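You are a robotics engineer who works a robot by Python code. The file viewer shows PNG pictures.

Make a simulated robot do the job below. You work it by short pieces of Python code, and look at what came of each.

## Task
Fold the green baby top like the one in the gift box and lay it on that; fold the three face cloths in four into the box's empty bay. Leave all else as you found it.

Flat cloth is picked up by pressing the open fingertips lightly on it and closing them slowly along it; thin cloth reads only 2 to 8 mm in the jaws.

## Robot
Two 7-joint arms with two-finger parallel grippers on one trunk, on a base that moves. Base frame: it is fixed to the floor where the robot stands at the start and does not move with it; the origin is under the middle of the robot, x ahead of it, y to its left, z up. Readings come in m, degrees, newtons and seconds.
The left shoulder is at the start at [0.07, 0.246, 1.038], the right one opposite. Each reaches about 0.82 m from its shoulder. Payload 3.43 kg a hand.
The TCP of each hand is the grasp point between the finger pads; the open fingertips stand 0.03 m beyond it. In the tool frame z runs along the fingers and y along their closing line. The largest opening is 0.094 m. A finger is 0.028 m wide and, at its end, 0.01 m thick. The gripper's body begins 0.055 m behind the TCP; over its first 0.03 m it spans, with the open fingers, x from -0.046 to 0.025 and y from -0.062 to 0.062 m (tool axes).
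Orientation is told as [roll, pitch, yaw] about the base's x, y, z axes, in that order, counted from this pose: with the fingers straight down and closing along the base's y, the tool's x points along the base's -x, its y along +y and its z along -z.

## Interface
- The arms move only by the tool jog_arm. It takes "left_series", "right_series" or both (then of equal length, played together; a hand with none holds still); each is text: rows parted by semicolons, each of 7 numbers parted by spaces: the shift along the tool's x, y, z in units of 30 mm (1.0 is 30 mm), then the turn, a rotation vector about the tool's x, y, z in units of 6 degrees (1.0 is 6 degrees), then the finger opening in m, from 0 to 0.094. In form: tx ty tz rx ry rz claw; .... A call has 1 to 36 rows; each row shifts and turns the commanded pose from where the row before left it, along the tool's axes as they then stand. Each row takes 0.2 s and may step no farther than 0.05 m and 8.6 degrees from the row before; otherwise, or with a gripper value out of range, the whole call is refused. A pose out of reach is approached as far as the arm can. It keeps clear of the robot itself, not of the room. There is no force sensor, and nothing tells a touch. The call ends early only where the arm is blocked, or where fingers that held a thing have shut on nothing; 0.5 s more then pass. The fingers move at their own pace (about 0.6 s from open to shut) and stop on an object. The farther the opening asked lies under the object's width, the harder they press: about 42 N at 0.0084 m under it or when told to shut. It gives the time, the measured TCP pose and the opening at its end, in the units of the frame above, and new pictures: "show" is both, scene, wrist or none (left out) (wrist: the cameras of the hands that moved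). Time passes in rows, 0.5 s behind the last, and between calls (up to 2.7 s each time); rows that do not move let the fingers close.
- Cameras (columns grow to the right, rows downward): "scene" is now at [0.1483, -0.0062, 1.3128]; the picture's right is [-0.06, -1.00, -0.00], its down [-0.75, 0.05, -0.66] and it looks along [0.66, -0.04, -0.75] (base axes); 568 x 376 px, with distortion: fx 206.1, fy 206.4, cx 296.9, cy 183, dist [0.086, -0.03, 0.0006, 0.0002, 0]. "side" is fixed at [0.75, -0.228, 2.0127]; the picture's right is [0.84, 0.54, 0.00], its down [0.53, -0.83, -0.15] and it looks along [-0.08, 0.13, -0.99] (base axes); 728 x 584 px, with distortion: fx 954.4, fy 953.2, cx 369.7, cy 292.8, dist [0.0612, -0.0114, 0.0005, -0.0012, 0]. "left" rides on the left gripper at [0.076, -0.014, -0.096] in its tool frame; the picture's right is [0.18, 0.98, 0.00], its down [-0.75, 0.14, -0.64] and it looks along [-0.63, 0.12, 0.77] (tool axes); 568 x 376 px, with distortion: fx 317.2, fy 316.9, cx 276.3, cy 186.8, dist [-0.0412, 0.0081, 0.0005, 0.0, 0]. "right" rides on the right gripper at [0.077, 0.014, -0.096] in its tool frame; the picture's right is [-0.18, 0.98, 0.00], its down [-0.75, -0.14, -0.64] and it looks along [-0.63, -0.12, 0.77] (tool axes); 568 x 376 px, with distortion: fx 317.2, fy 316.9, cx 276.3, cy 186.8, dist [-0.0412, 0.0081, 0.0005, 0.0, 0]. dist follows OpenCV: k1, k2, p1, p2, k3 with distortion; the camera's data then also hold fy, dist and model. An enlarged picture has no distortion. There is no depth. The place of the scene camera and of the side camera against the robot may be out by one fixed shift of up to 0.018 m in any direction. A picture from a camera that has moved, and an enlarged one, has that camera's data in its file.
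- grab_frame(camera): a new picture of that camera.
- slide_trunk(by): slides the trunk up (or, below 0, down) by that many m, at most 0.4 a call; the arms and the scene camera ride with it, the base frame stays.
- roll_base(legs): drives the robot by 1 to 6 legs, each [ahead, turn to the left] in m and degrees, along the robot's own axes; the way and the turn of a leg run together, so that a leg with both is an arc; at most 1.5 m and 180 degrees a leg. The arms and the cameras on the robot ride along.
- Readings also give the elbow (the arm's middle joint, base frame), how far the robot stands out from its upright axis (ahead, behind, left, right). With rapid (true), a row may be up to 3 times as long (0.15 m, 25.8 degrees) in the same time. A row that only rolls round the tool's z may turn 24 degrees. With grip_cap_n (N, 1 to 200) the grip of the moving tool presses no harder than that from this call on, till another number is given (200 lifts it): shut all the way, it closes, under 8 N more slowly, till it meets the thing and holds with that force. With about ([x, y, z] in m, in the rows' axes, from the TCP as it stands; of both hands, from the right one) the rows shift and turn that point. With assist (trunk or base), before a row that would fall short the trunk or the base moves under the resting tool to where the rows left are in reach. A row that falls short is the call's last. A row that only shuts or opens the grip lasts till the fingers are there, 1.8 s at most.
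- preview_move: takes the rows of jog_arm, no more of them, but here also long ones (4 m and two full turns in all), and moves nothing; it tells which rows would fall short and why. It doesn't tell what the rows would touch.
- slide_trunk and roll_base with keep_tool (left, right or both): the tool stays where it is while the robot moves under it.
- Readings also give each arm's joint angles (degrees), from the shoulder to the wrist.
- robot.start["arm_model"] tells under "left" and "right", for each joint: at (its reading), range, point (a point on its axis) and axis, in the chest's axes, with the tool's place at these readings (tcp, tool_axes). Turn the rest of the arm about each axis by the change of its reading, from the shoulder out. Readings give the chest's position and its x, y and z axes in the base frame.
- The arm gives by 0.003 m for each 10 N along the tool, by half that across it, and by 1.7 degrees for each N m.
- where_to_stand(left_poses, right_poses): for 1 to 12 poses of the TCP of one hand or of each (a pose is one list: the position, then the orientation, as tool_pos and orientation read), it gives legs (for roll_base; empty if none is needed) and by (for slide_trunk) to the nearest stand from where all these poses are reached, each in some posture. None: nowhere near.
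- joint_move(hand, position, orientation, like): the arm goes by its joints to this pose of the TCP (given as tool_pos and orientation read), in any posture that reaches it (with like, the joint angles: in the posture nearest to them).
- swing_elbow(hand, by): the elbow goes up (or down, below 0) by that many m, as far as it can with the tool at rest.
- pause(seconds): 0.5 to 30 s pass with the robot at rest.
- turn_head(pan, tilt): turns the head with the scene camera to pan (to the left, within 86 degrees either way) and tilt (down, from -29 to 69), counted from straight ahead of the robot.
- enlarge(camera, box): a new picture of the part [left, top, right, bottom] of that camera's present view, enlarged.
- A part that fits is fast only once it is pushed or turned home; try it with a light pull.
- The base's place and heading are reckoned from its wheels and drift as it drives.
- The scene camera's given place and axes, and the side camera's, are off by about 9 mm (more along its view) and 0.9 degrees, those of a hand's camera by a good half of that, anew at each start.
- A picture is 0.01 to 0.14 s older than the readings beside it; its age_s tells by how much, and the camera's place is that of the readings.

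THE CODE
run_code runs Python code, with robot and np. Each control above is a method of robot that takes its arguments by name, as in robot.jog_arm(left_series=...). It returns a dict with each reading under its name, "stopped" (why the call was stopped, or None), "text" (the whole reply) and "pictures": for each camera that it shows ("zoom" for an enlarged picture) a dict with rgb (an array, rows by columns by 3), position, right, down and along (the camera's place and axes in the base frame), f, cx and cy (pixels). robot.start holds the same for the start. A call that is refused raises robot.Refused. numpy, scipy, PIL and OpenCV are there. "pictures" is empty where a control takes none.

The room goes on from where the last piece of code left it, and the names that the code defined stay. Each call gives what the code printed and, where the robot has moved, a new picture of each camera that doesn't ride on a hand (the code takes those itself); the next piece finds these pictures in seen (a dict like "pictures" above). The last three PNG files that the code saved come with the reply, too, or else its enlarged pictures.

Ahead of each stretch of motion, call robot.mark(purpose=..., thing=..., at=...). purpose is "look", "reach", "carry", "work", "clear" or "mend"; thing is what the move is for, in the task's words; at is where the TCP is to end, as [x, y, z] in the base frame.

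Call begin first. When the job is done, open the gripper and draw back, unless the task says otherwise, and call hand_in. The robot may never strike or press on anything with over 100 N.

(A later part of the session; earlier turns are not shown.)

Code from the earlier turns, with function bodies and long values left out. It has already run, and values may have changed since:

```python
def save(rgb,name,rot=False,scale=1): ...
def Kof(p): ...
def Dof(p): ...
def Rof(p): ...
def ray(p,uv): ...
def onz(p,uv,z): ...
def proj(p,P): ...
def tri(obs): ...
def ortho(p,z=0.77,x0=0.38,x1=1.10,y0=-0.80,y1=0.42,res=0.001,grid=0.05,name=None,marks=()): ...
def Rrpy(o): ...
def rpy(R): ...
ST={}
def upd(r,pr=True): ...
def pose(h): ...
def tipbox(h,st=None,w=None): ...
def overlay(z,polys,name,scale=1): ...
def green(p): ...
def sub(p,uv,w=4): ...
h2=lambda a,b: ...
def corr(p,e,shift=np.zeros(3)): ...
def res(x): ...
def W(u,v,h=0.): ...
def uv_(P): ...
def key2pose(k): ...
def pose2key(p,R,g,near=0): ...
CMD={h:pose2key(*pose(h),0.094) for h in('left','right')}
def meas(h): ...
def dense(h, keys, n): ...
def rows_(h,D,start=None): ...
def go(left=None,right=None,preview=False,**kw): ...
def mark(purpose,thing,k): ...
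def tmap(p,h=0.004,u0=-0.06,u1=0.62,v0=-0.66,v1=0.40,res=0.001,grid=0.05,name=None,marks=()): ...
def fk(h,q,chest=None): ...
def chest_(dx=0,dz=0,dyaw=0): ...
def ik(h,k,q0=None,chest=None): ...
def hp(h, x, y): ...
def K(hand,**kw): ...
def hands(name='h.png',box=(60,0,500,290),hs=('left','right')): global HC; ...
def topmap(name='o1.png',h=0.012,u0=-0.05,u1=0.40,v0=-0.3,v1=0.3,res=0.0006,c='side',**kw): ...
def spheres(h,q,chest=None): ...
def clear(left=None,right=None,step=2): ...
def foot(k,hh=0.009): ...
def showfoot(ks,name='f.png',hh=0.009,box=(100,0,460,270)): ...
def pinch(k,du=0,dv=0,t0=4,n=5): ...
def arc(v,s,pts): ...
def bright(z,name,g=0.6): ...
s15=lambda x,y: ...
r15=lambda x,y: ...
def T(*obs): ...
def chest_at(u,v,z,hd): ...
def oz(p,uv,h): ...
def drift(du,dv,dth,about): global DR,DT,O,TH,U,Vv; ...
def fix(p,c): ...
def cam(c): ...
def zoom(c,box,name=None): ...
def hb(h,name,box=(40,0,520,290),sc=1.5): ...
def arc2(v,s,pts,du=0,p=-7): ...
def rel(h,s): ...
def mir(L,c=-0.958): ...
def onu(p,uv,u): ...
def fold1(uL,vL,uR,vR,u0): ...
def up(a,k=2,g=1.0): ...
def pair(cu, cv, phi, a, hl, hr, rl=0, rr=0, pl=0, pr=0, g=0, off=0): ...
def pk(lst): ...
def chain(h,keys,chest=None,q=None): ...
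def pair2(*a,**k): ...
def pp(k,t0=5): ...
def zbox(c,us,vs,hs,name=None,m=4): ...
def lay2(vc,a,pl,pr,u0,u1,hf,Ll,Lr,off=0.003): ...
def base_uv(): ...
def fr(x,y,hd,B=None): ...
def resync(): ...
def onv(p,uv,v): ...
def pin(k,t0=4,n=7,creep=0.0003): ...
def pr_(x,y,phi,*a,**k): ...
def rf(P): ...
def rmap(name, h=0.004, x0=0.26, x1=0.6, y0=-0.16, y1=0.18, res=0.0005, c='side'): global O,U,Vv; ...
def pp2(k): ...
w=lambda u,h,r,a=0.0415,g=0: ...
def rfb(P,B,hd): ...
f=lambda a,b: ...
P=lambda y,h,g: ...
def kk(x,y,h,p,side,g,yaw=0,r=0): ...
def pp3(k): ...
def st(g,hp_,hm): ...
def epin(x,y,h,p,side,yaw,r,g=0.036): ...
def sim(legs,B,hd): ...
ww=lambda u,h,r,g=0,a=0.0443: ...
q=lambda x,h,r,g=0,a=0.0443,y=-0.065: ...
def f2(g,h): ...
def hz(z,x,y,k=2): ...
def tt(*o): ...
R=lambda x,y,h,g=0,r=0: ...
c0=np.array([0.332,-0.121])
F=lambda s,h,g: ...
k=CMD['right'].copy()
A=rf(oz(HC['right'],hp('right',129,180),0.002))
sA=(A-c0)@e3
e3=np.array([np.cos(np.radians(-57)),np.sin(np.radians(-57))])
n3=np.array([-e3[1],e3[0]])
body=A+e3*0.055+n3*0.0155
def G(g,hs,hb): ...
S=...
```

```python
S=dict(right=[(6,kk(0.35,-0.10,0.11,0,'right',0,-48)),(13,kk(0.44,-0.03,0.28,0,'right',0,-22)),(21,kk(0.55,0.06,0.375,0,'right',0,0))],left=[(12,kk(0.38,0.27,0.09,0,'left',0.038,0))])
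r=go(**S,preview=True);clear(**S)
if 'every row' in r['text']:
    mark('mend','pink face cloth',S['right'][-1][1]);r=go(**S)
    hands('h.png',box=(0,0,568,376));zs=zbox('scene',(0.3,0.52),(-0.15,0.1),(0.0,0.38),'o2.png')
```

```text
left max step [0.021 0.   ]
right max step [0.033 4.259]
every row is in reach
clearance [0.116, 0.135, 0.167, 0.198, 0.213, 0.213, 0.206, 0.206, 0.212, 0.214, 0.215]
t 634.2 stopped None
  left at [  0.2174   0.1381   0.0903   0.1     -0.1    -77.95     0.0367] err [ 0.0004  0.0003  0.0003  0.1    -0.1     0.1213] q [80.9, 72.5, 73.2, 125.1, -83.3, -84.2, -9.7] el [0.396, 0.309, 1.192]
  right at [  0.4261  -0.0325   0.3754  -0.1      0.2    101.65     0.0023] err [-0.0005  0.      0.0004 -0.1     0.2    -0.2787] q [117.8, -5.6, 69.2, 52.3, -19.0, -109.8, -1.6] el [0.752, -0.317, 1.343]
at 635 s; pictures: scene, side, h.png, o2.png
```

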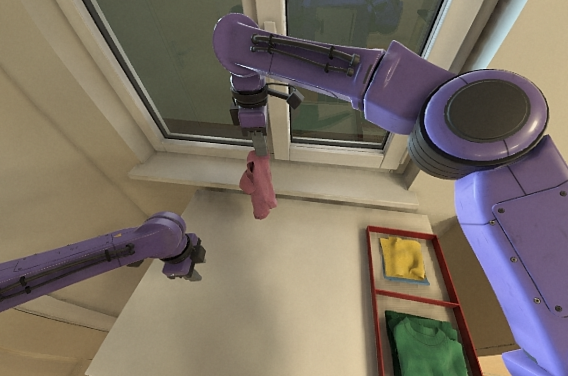

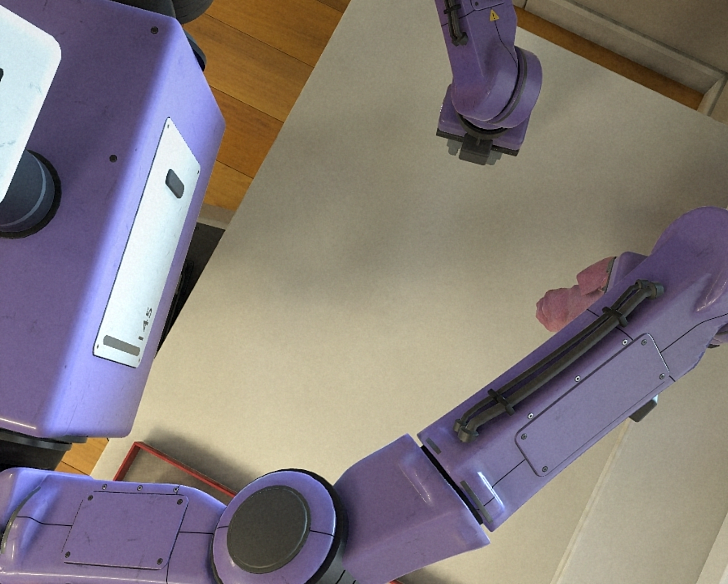

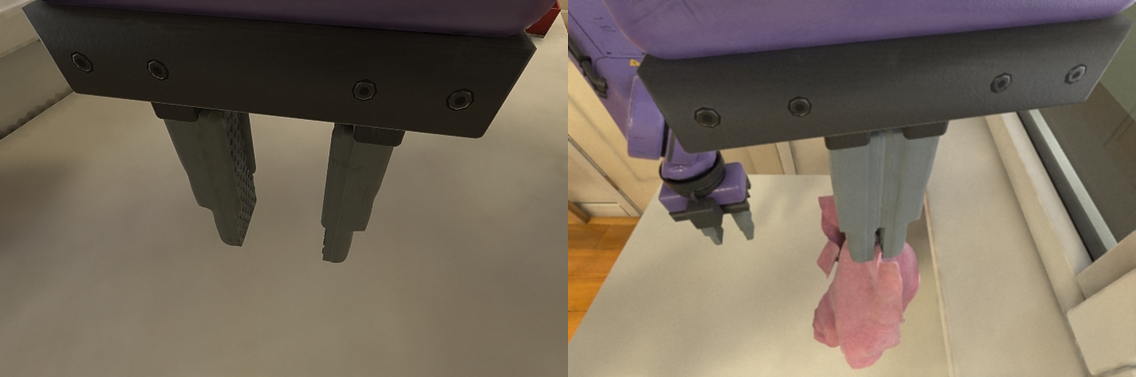

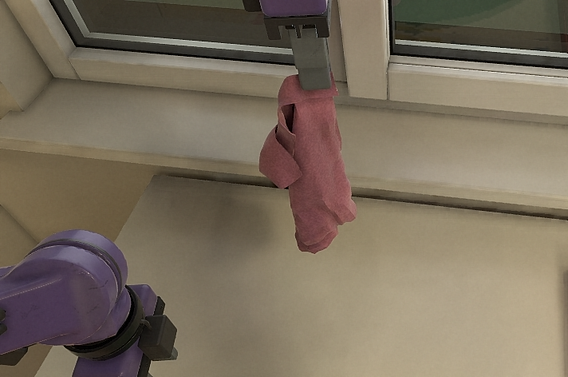

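```python
z=zoom('scene',(220,140,300,226));save(up(z['rgb'],2,0.7),'o2.png');zs2=z
zr=zoom('right',(150,0,380,200));save(up(zr['rgb'],2,0.9)[::-1,::-1],'h.png')
zd=zoom('side',(510,230,650,350));save(up(zd['rgb'],1.2,0.8),'o1.png')
```

```text
at 637 s; pictures: o2.png, h.png, o1.png
```

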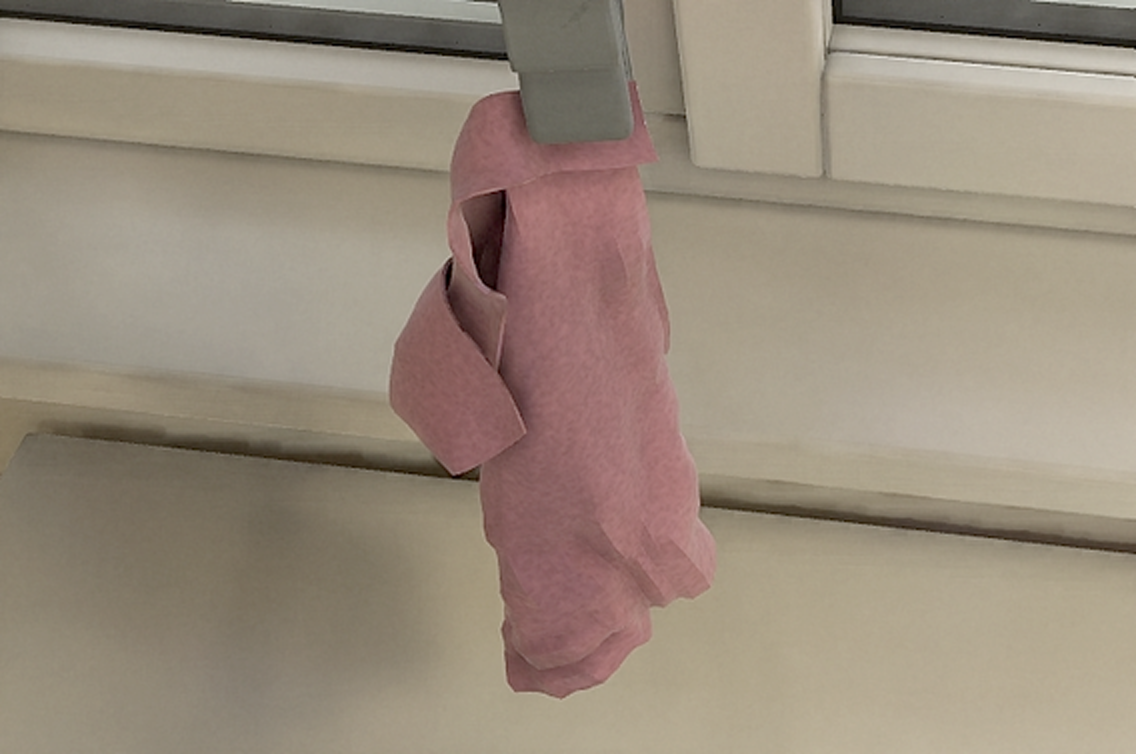

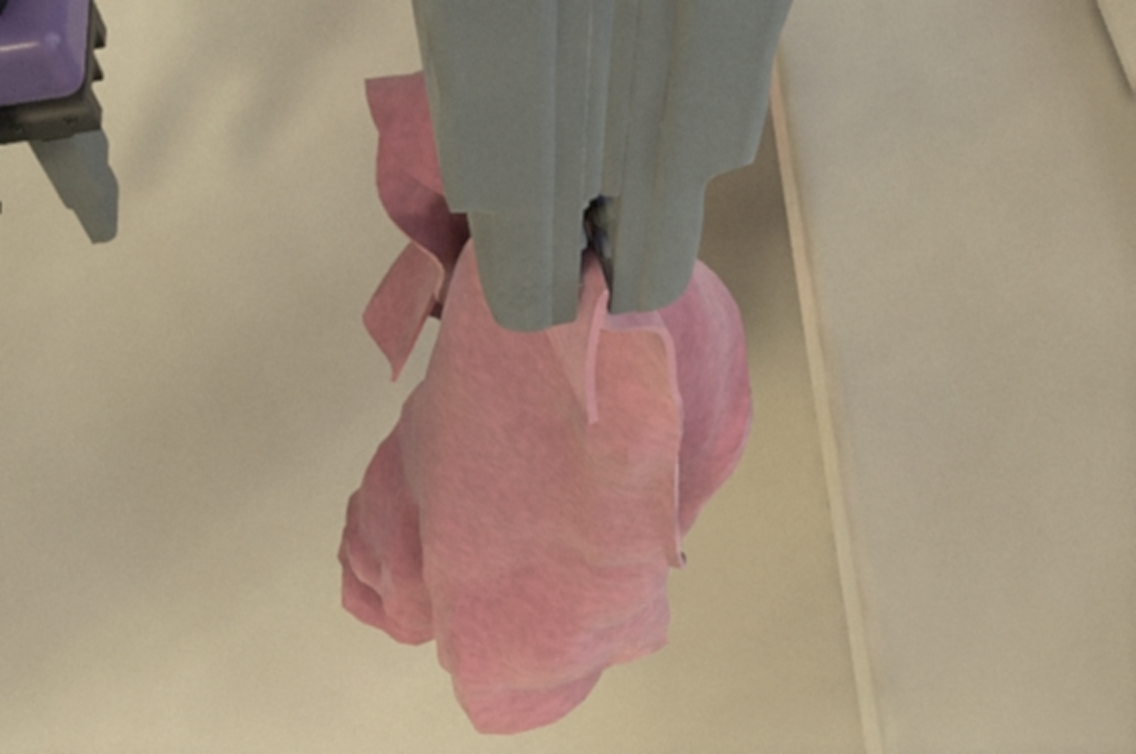

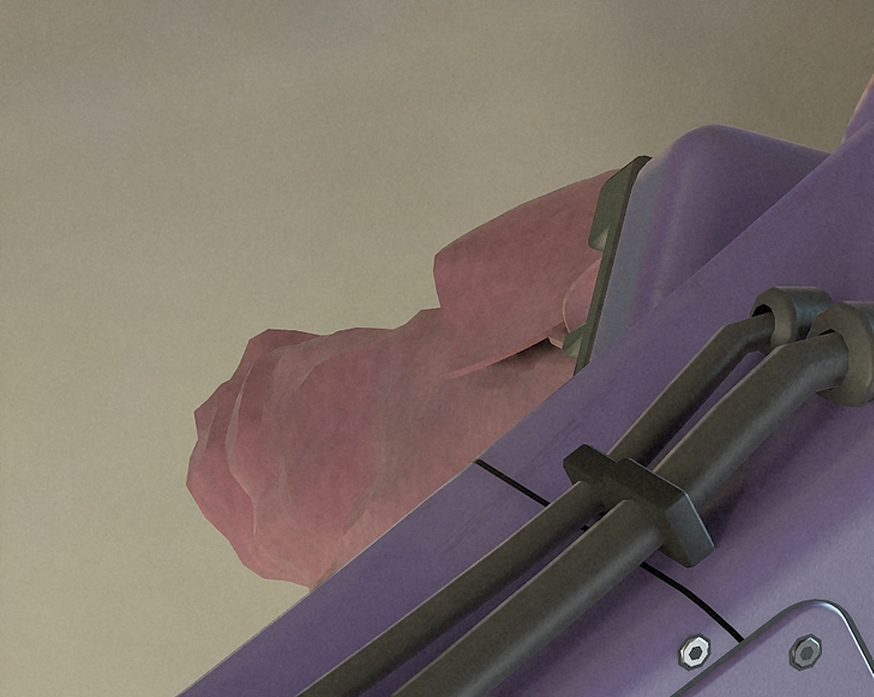

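```python
print('tip1',tt((zs2,(525/2,430/2)),(zr,hz(zr,395,380))),tt((zs2,(525/2,430/2)),(zd,(448/1.2,377/1.2))))
print('tip2',tt((zs2,(455/2,475/2)),(zr,hz(zr,362,318))),tt((zs2,(455/2,475/2)),(zd,(437/1.2,255/1.2))),tt((zs2,(455/2,475/2)),(zr,hz(zr,365,78))))
print('tip3',tt((zs2,(392/2,405/2)),(zr,hz(zr,365,78))),tt((zs2,(392/2,405/2)),(zd,(437/1.2,255/1.2))))
print('bottom',tt((zs2,(560/2,697/2)),(zr,hz(zr,345,605))),tt((zs2,(560/2,697/2)),(zd,(190/1.2,485/1.2))))
print('bottom2',tt((zs2,(710/2,590/2)),(zr,hz(zr,480,735))))
print('edge',tt((zs2,(668/2,352/2)),(zr,hz(zr,683,562))))
print('top of flap',tt((zs2,(447/2,262/2)),(zr,hz(zr,440,270))))
```

```text
tip1 (array([0.5205, 0.091 , 0.271 ]), [0.0008, 0.0008]) (array([0.5229, 0.0936, 0.268 ]), [0.0026, 0.0026])
tip2 (array([0.5145, 0.1145, 0.2573]), [0.0002, 0.0002]) (array([0.5189, 0.1181, 0.2521]), [0.0022, 0.0022]) (array([0.5119, 0.1279, 0.2897]), [0.0263, 0.0263])
tip3 (array([0.5192, 0.1355, 0.2998]), [0.0122, 0.0122]) (array([0.5099, 0.1178, 0.2977]), [0.0071, 0.0071])
bottom (array([0.495 , 0.0901, 0.1503]), [0.0054, 0.0054]) (array([0.5012, 0.0913, 0.1426]), [0.0055, 0.0055])
bottom2 (array([0.5263, 0.0415, 0.1692]), [0.0011, 0.0011])
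edge (array([0.5733, 0.0502, 0.2469]), [0.0017, 0.0017])
top of flap (array([0.5351, 0.0965, 0.3249]), [0.0102, 0.0102])
at 637 s; pictures: none, as the robot has not moved
```

```python
Lk=lambda x,y,h,p,g:kk(x,y,h,p,'left',g,0)
S=dict(left=[(16,Lk(0.53,0.20,0.325,-58,0.07))])
r=go(**S,preview=True);clear(**S)
if 'every row' in r['text']:
    mark('mend','pink face cloth',Lk(0.53,0.112,0.275,-58,0.07));r=go(**S)
    hands('h.png',box=(0,0,568,376));z=zoom('scene',(200,140,300,226));save(up(z['rgb'],2,0.7),'o2.png');zs2=z
```

```text
left max step [0.023 5.025]
every row is in reach
clearance [0.213, 0.203, 0.197, 0.18, 0.162, 0.145, 0.136, 0.131]
t 640.2 stopped None
  left at [  0.3785   0.1003   0.325   -0.2    -58.     -77.95     0.0696] err [ 0.0004 -0.      0.     -0.2    -0.      0.1213] q [86.4, 66.0, 92.7, 90.6, -12.3, -81.8, -53.4] el [0.433, 0.304, 1.211]
at 640 s; pictures: scene, side, h.png, o2.png
```

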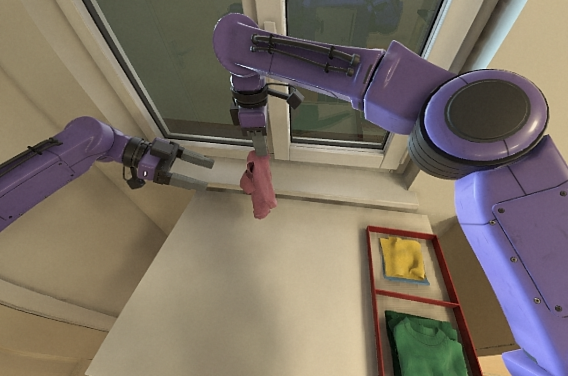

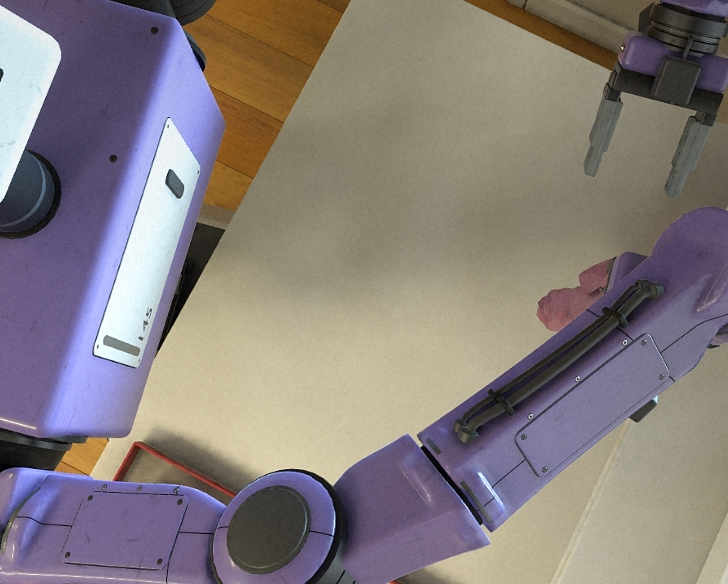

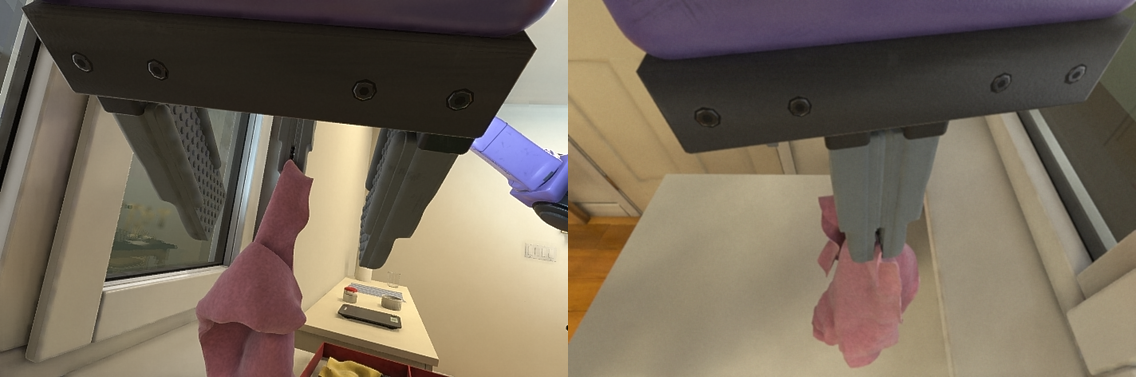

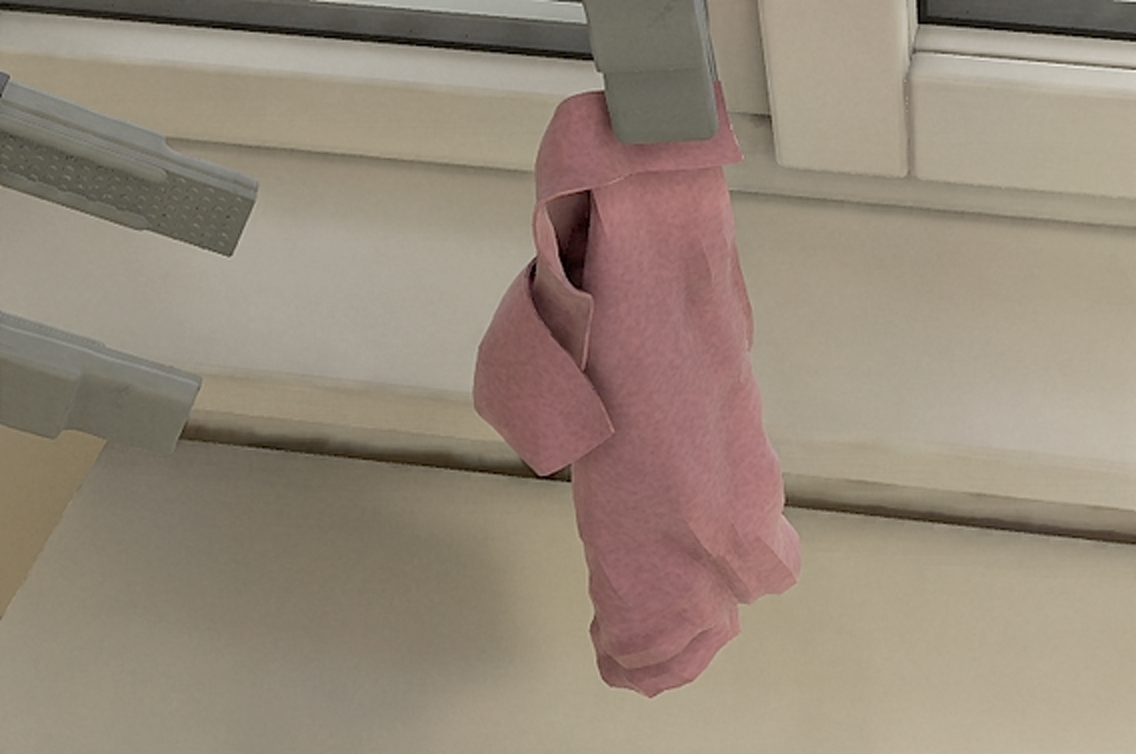

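```python
B,HD=base_uv();print(B,HD)
p0=fr(0.55,0.06,HD,B)
z1=zbox('scene',[p0[0]-0.1,p0[0]+0.1],[p0[1]-0.12,p0[1]+0.18],[0.1,0.42],'a.png')
z2=zbox('side',[p0[0]-0.15,p0[0]+0.15],[p0[1]-0.15,p0[1]+0.2],[0.1,0.42],'b.png')
l=robot.grab_frame(camera='left')['pictures']['left'];r=robot.grab_frame(camera='right')['pictures']['right']
save(np.vstack([up(l['rgb'][::-1,::-1],2,0.8),up(r['rgb'][::-1,::-1],2,0.8)]),'c.png')
for h in CMD: print(h,rf(meas(h)),ST[h+'_joint angles'],ST[h+'_elbow'])
```

```text
[-0.0992 -0.2048] 11.934149366510752
left [  0.5305   0.1997   0.325   -0.2    -58.     -77.95     0.0696] [86.4, 66.0, 92.7, 90.6, -12.3, -81.8, -53.4] [0.433, 0.304, 1.211]
right [  0.5497   0.06     0.3753  -0.1      0.2    101.65     0.0023] [117.8, -5.5, 69.2, 52.4, -19.0, -109.7, -1.6] [0.752, -0.317, 1.343]
at 640 s; pictures: a.png, b.png, c.png
```

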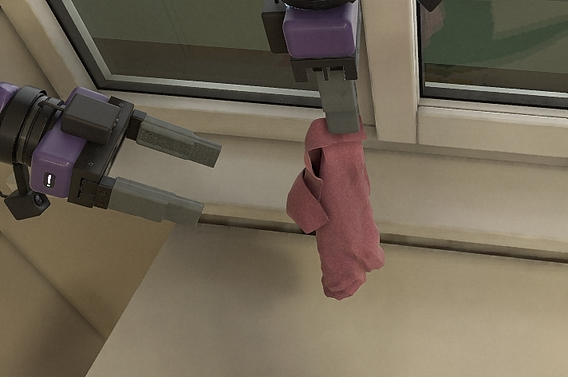

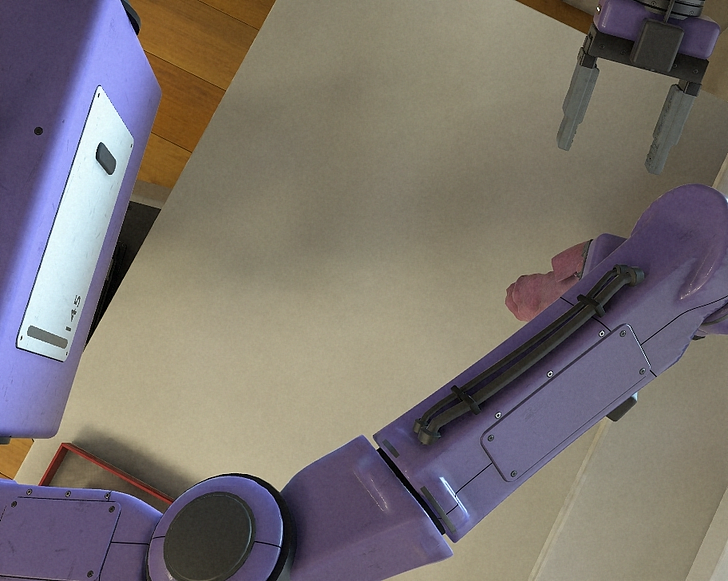

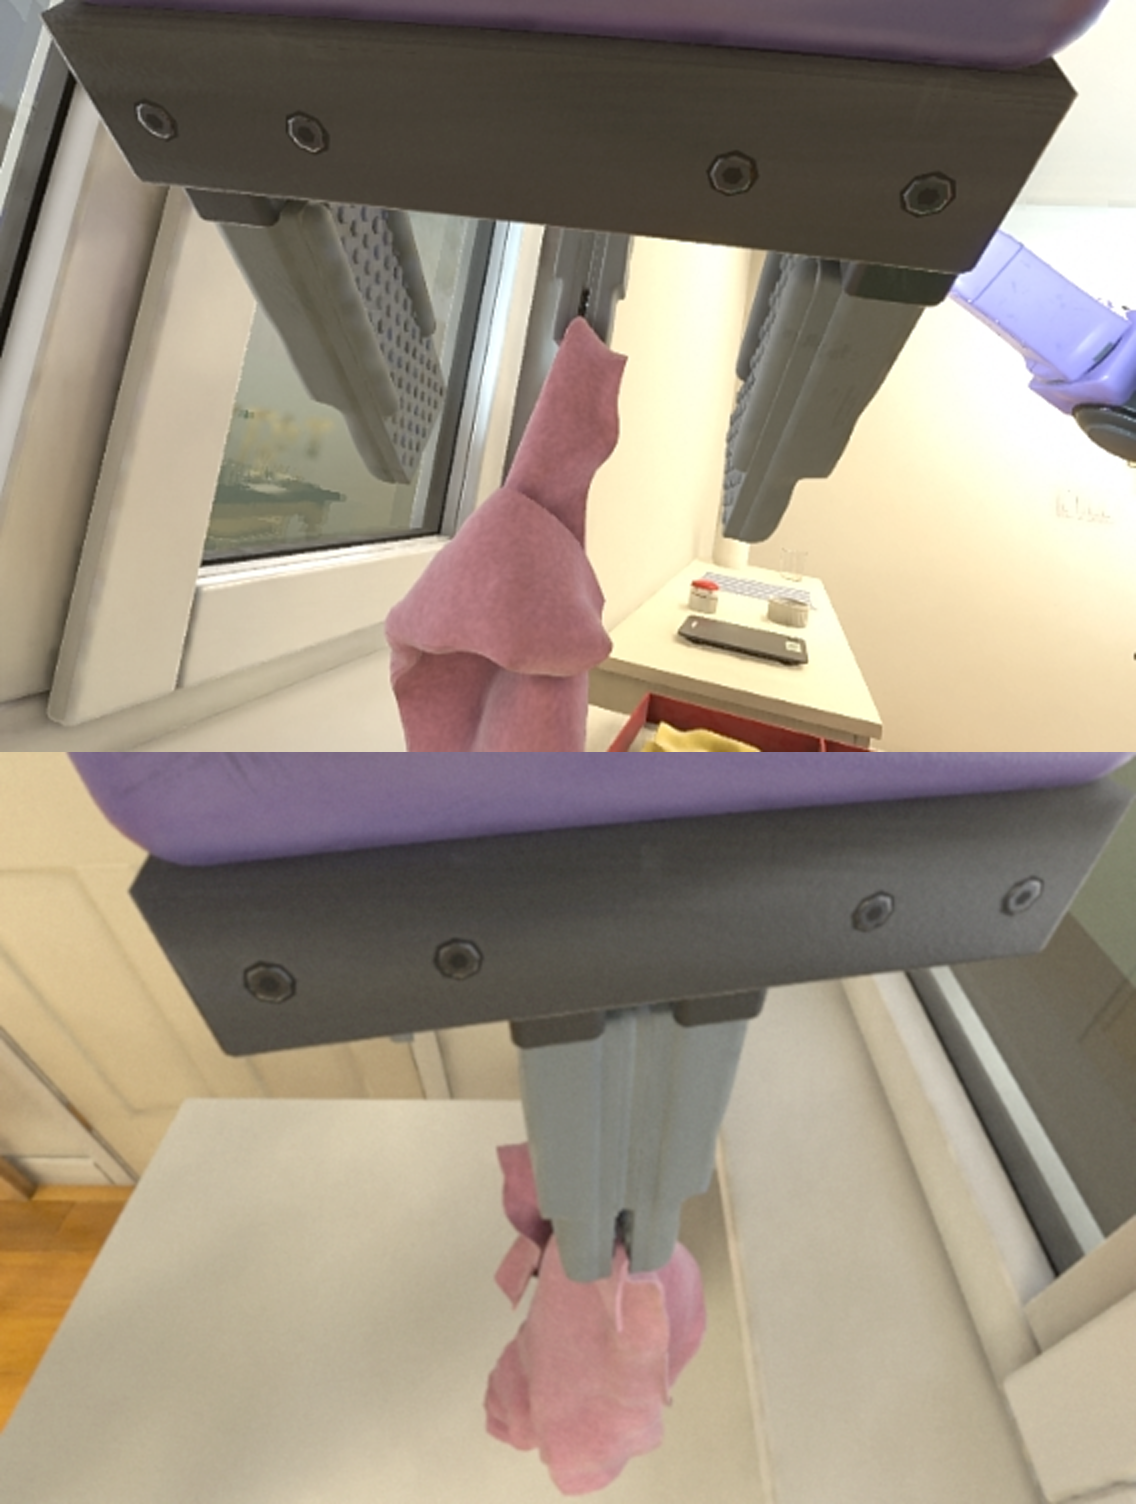

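```python
pa=fr(0.55,0.07,HD,B)
p=cam('scene');uv=proj(p,np.array([W(pa[0],pa[1],0.39),W(pa[0],pa[1],0.13)]));print(uv)
cx,cy=uv.mean(0)
zA=zoom('scene',[cx-45,uv[0,1]-8,cx+45,uv[0,1]+52]);zB=zoom('scene',[cx-45,uv[0,1]+35,cx+45,uv[0,1]+95])
save(np.vstack([up(zA['rgb'],2,0.7),up(zB['rgb'],2,0.7)]),'a.png')
zl=zoom('left',[200,0,400,240]);save(up(zl['rgb'][::-1,::-1],3,0.9),'b.png')
zr=zoom('right',[180,0,360,200]);save(up(zr['rgb'][::-1,::-1],3,1.2),'c.png')
```

```text
[[256.545  148.0449]
 [268.6957 208.7278]]
at 640 s; pictures: a.png, b.png, c.png
```

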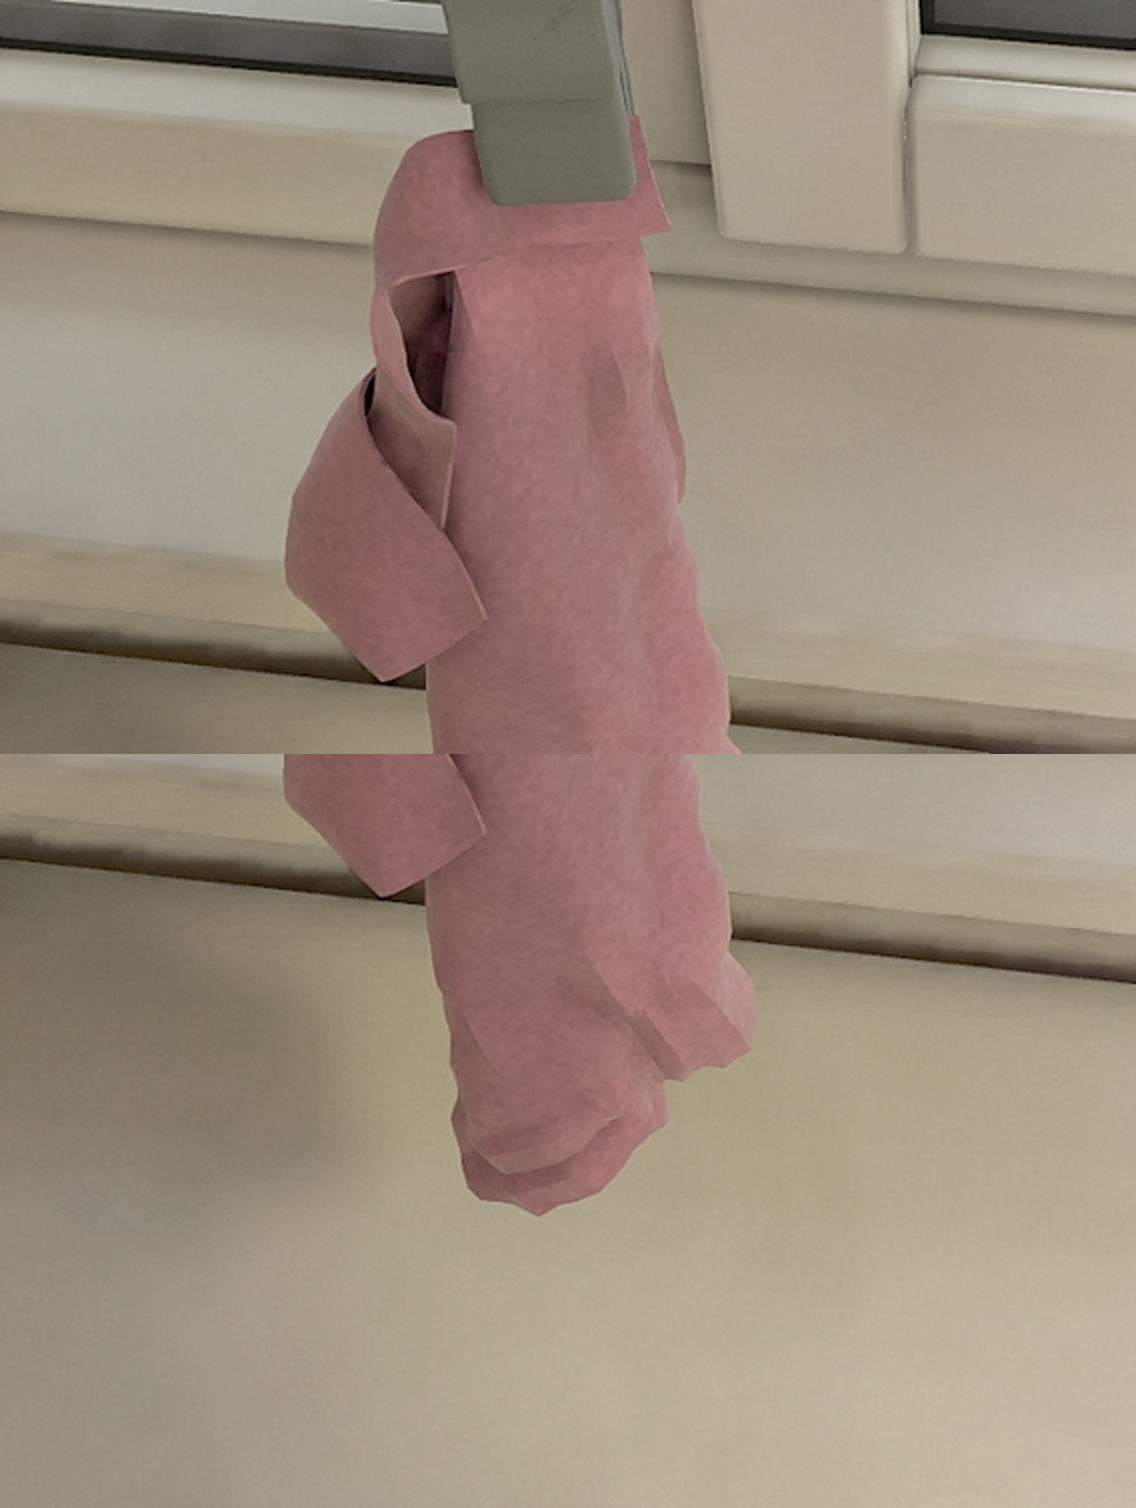

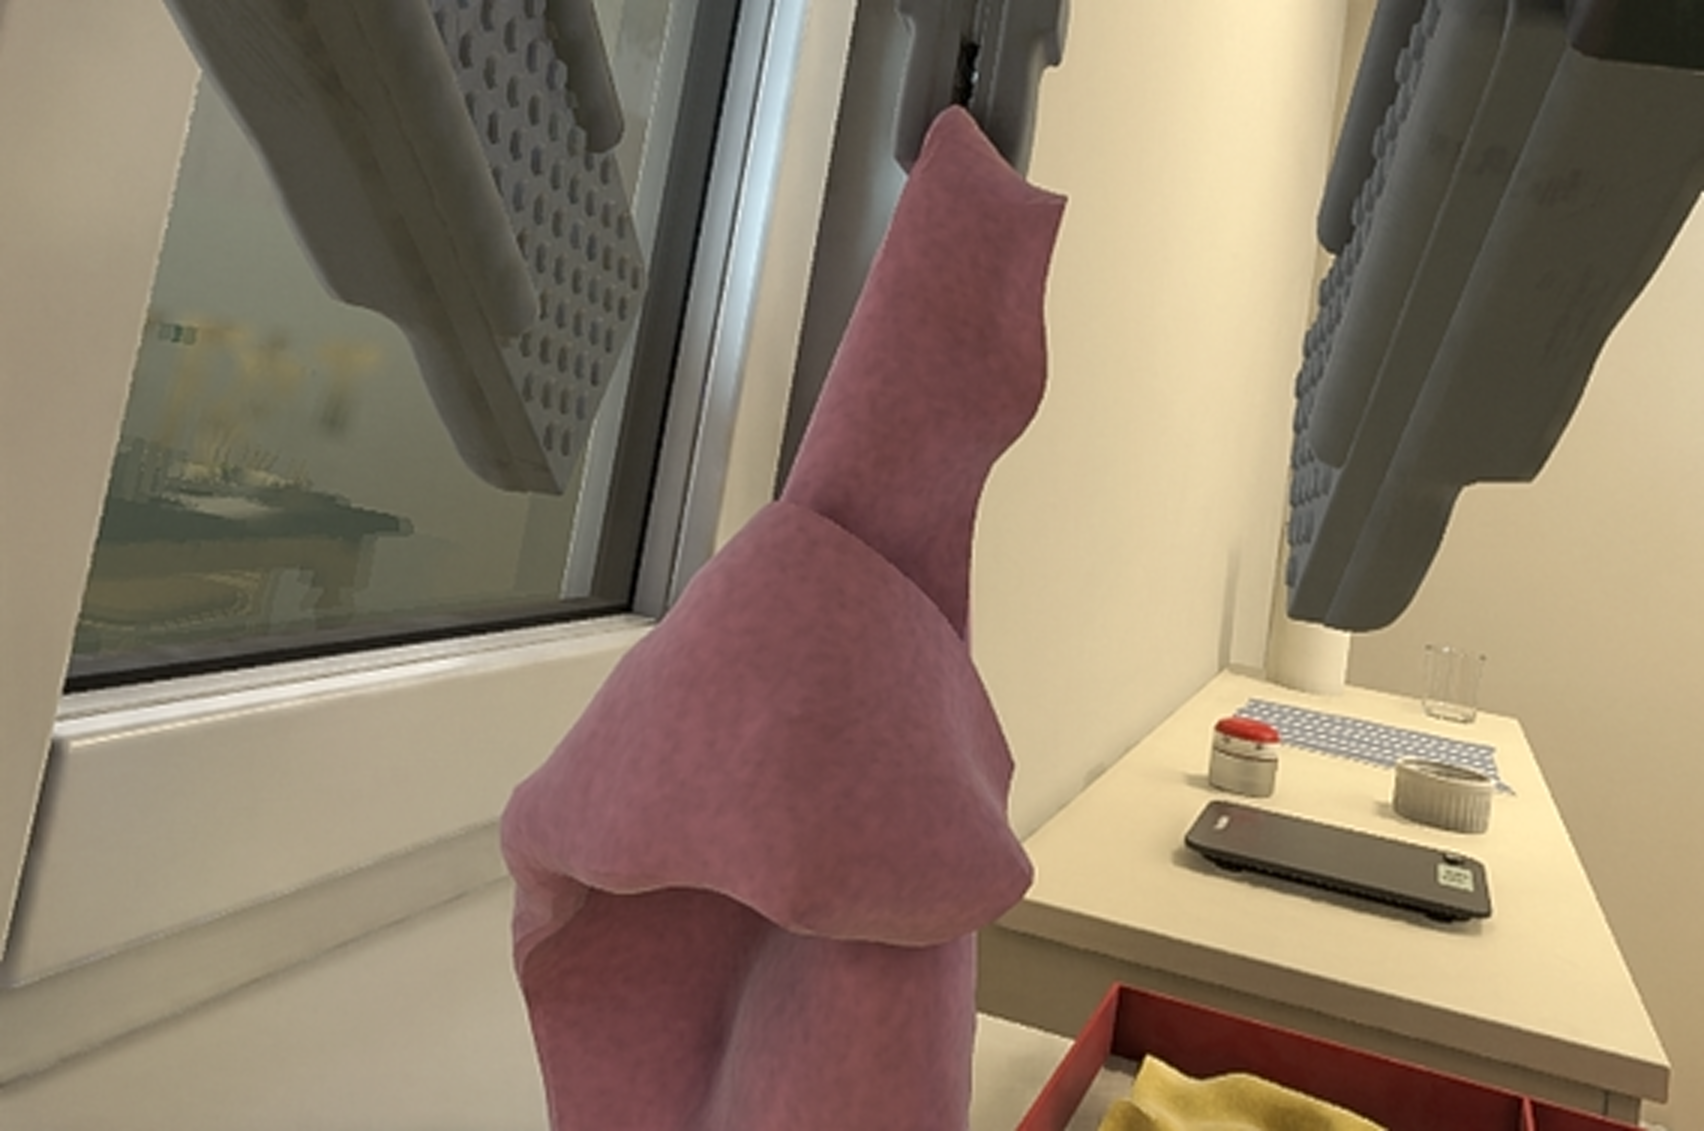

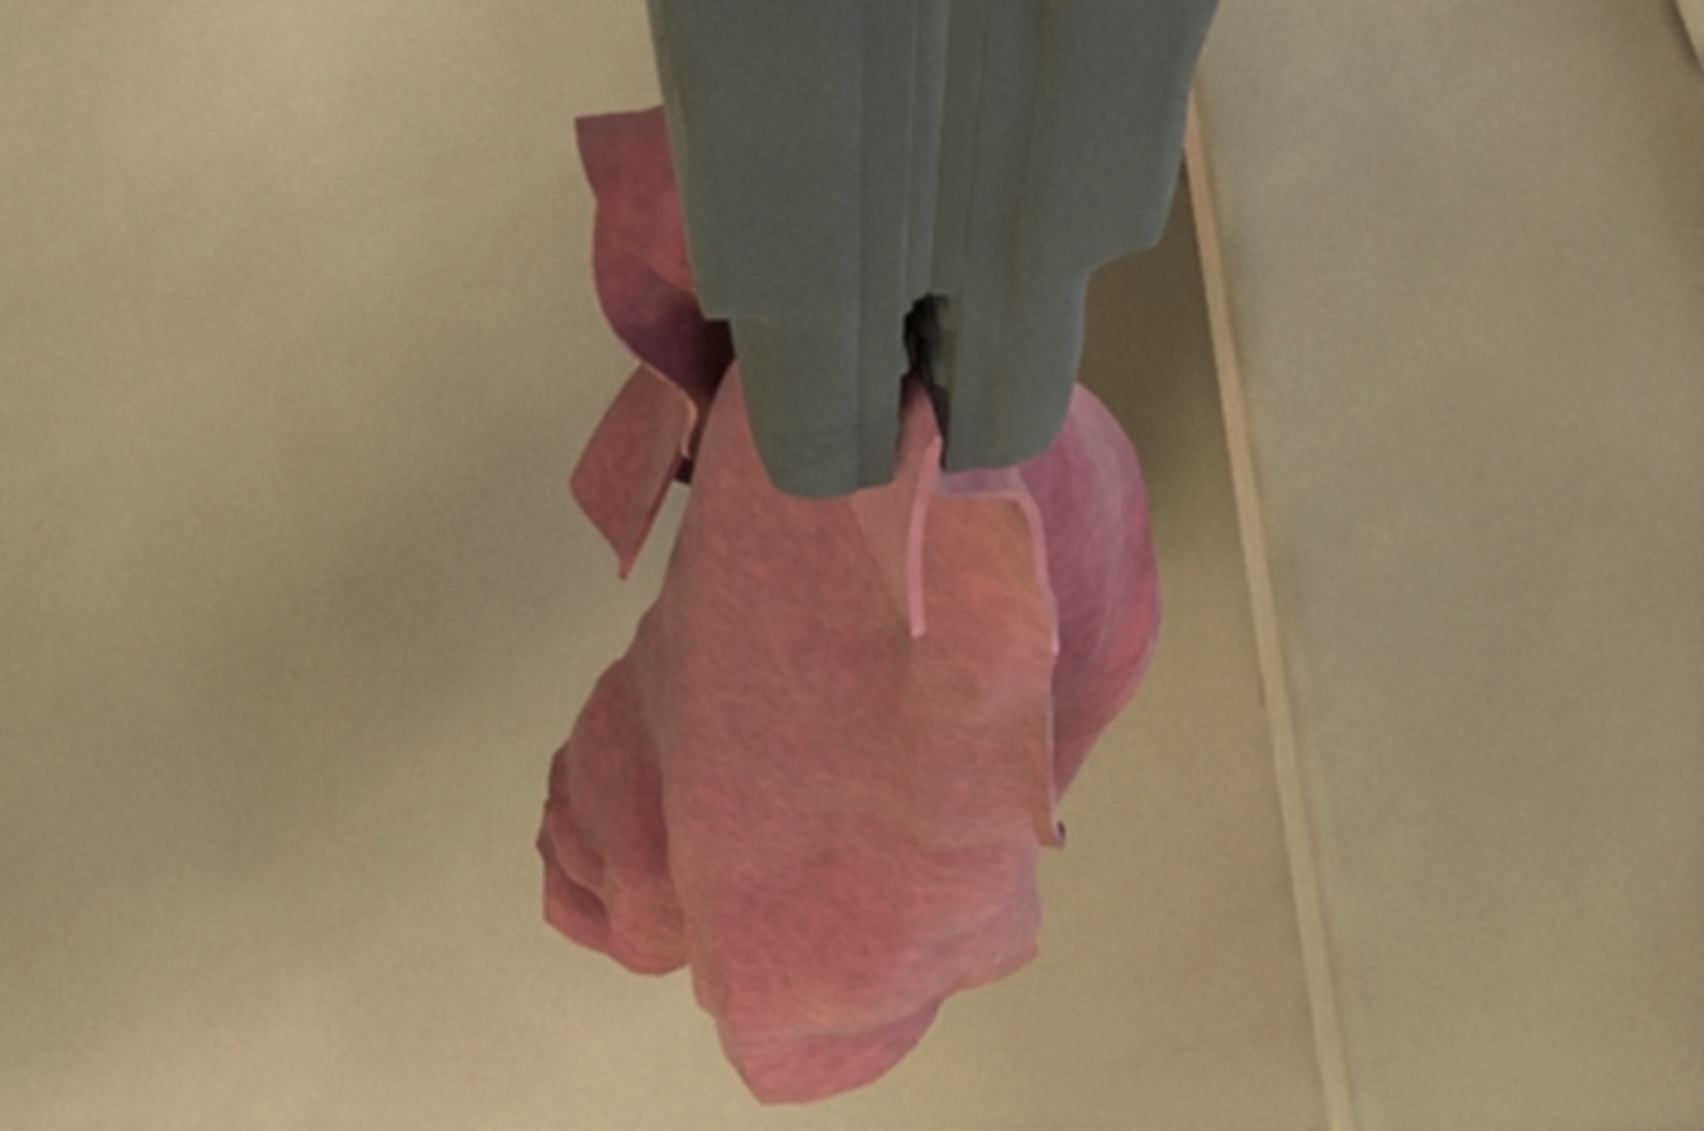

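```python
def inv(z,x,y,k): 
    H,Wd=z['rgb'].shape[:2];return (Wd-1-x/k,H-1-y/k)
print(zA['rgb'].shape,zr['rgb'].shape,zl['rgb'].shape)
print('bottom',tt((zB,(540/2,(1215-754)/2)),(zr,inv(zr,765,1100,3))))
print('bottom2',tt((zB,(752/2,(1045-754)/2)),(zr,inv(zr,1035,950,3))))
print('D tip',tt((zA,(486/2,615/2)),(zr,inv(zr,625,578,3))))
print('D2',tt((zA,(385/2,682/2)),(zr,inv(zr,570,485,3))),tt((zA,(385/2,682/2)),(zl,inv(zl,1030,880,3))))
print('A tip',tt((zA,(670/2,230/2)),(zr,inv(zr,918,635,3))))
print('skirt top',tt((zA,(372/2,372/2)),(zl,inv(zl,780,500,3))))
print('side bottom',tt((z2,(507,292)),(zB,(540/2,(1215-754)/2))))
zl2=zoom('left',[170,0,420,120]);
z3=zoom('side',[440,250,560,350]);save(up(z3['rgb'],2,0.8),'b.png')
p=cam('side');print(proj(p,np.array([W(pa[0],pa[1],0.15),W(pa[0],pa[1],0.3)])))
```

```text
(377, 568, 3) (377, 568, 3) (377, 568, 3)
bottom (array([0.5292, 0.0792, 0.0945]), [0.0233, 0.0233])
bottom2 (array([0.5865, 0.0578, 0.0985]), [0.0135, 0.0135])
D tip (array([0.5211, 0.0898, 0.2707]), [0.001, 0.001])
D2 (array([0.5144, 0.1133, 0.2569]), [0.0003, 0.0003]) (array([0.514 , 0.1123, 0.2601]), [0.0018, 0.0018])
A tip (array([0.5478, 0.0403, 0.3571]), [0.0009, 0.0009])
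skirt top (array([0.5622, 0.111 , 0.3097]), [0.0021, 0.0021])
side bottom (array([0.5002, 0.0948, 0.1447]), [0.0008, 0.0008])
[[576.5908 337.0352]
 [609.7153 322.9753]]
at 640 s; pictures: b.png
```

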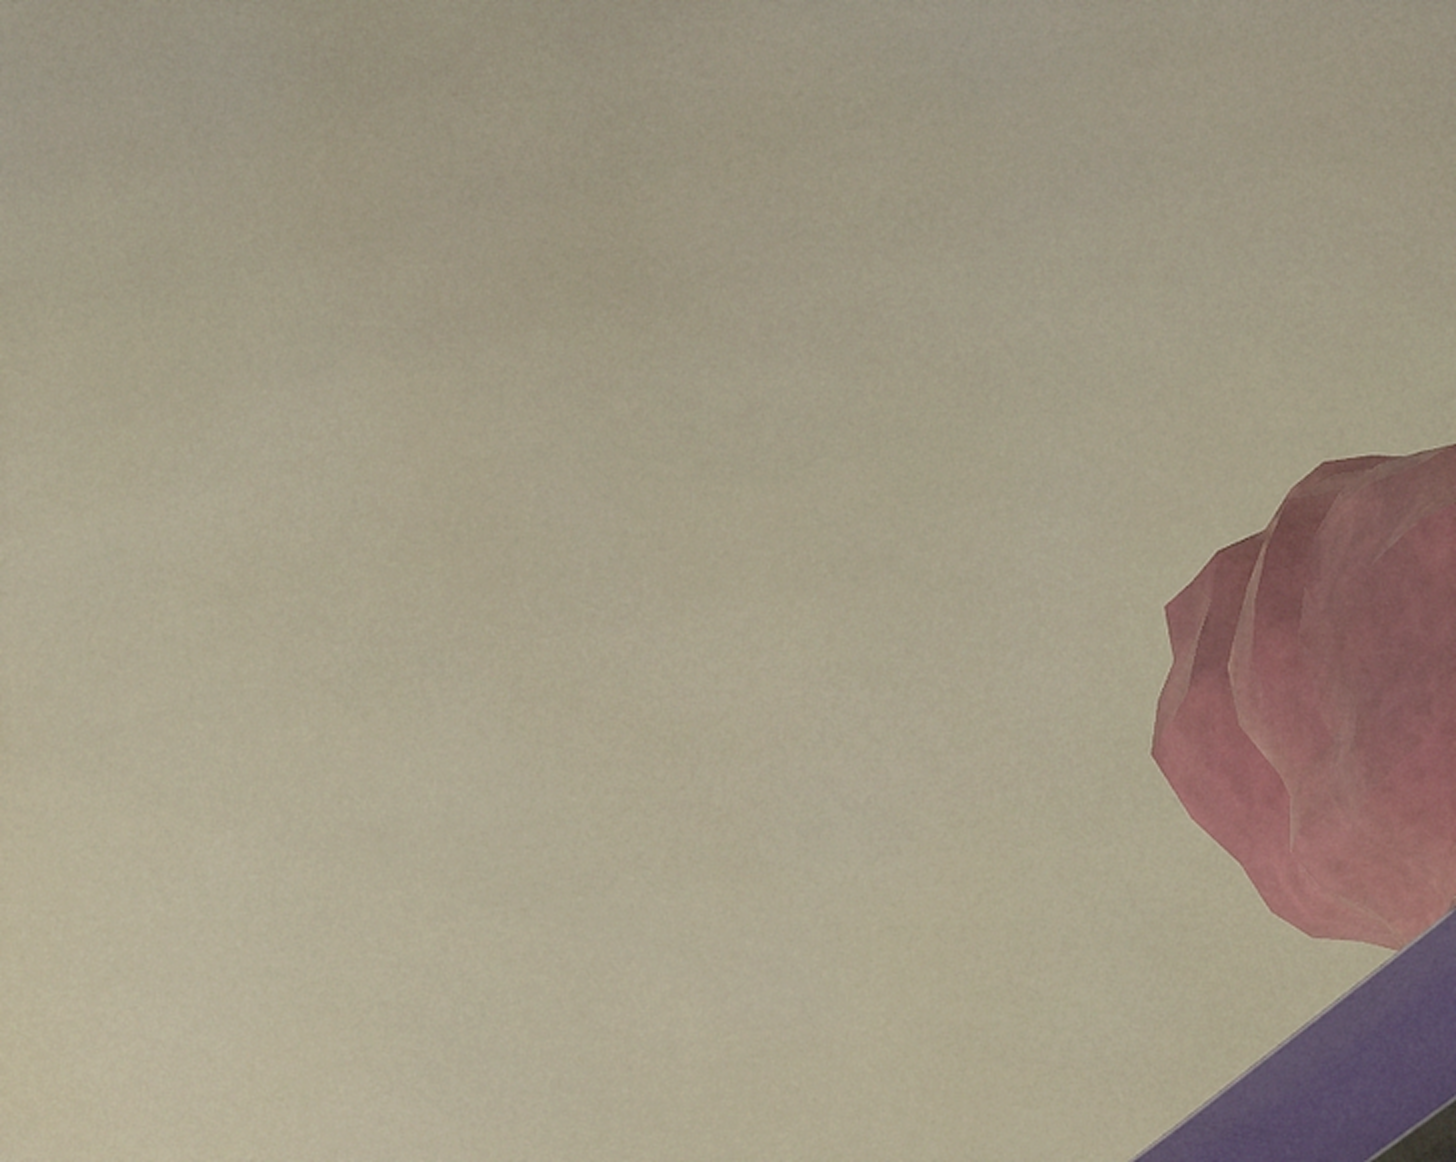

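```python
k1=Lk(0.543,0.16,0.298,-58,0.09);k2=Lk(0.545,0.113,0.268,-58,0.09)
mark('mend','pink face cloth: take its second corner',k2)
r=go(left=[(4,k1),(9,k2)])
zA=zbox('scene',[p0[0]-0.05,p0[0]+0.05],[p0[1]-0.04,p0[1]+0.14],[0.2,0.39])
zl=zoom('left',[120,0,460,240])
save(np.vstack([up(zA['rgb'],2,0.7),up(zl['rgb'][::-1,::-1],2,0.9)]),'a.png')
```

```text
t 642.6 stopped None
  left at [  0.4112   0.0184   0.2681  -0.4    -58.1    -77.85     0.0897] err [ 0.0005 -0.      0.0001 -0.4    -0.1     0.2159] q [80.8, 55.1, 91.2, 90.0, -21.0, -67.2, -57.2] el [0.484, 0.2869, 1.189]
at 643 s; pictures: scene, side, a.png
```

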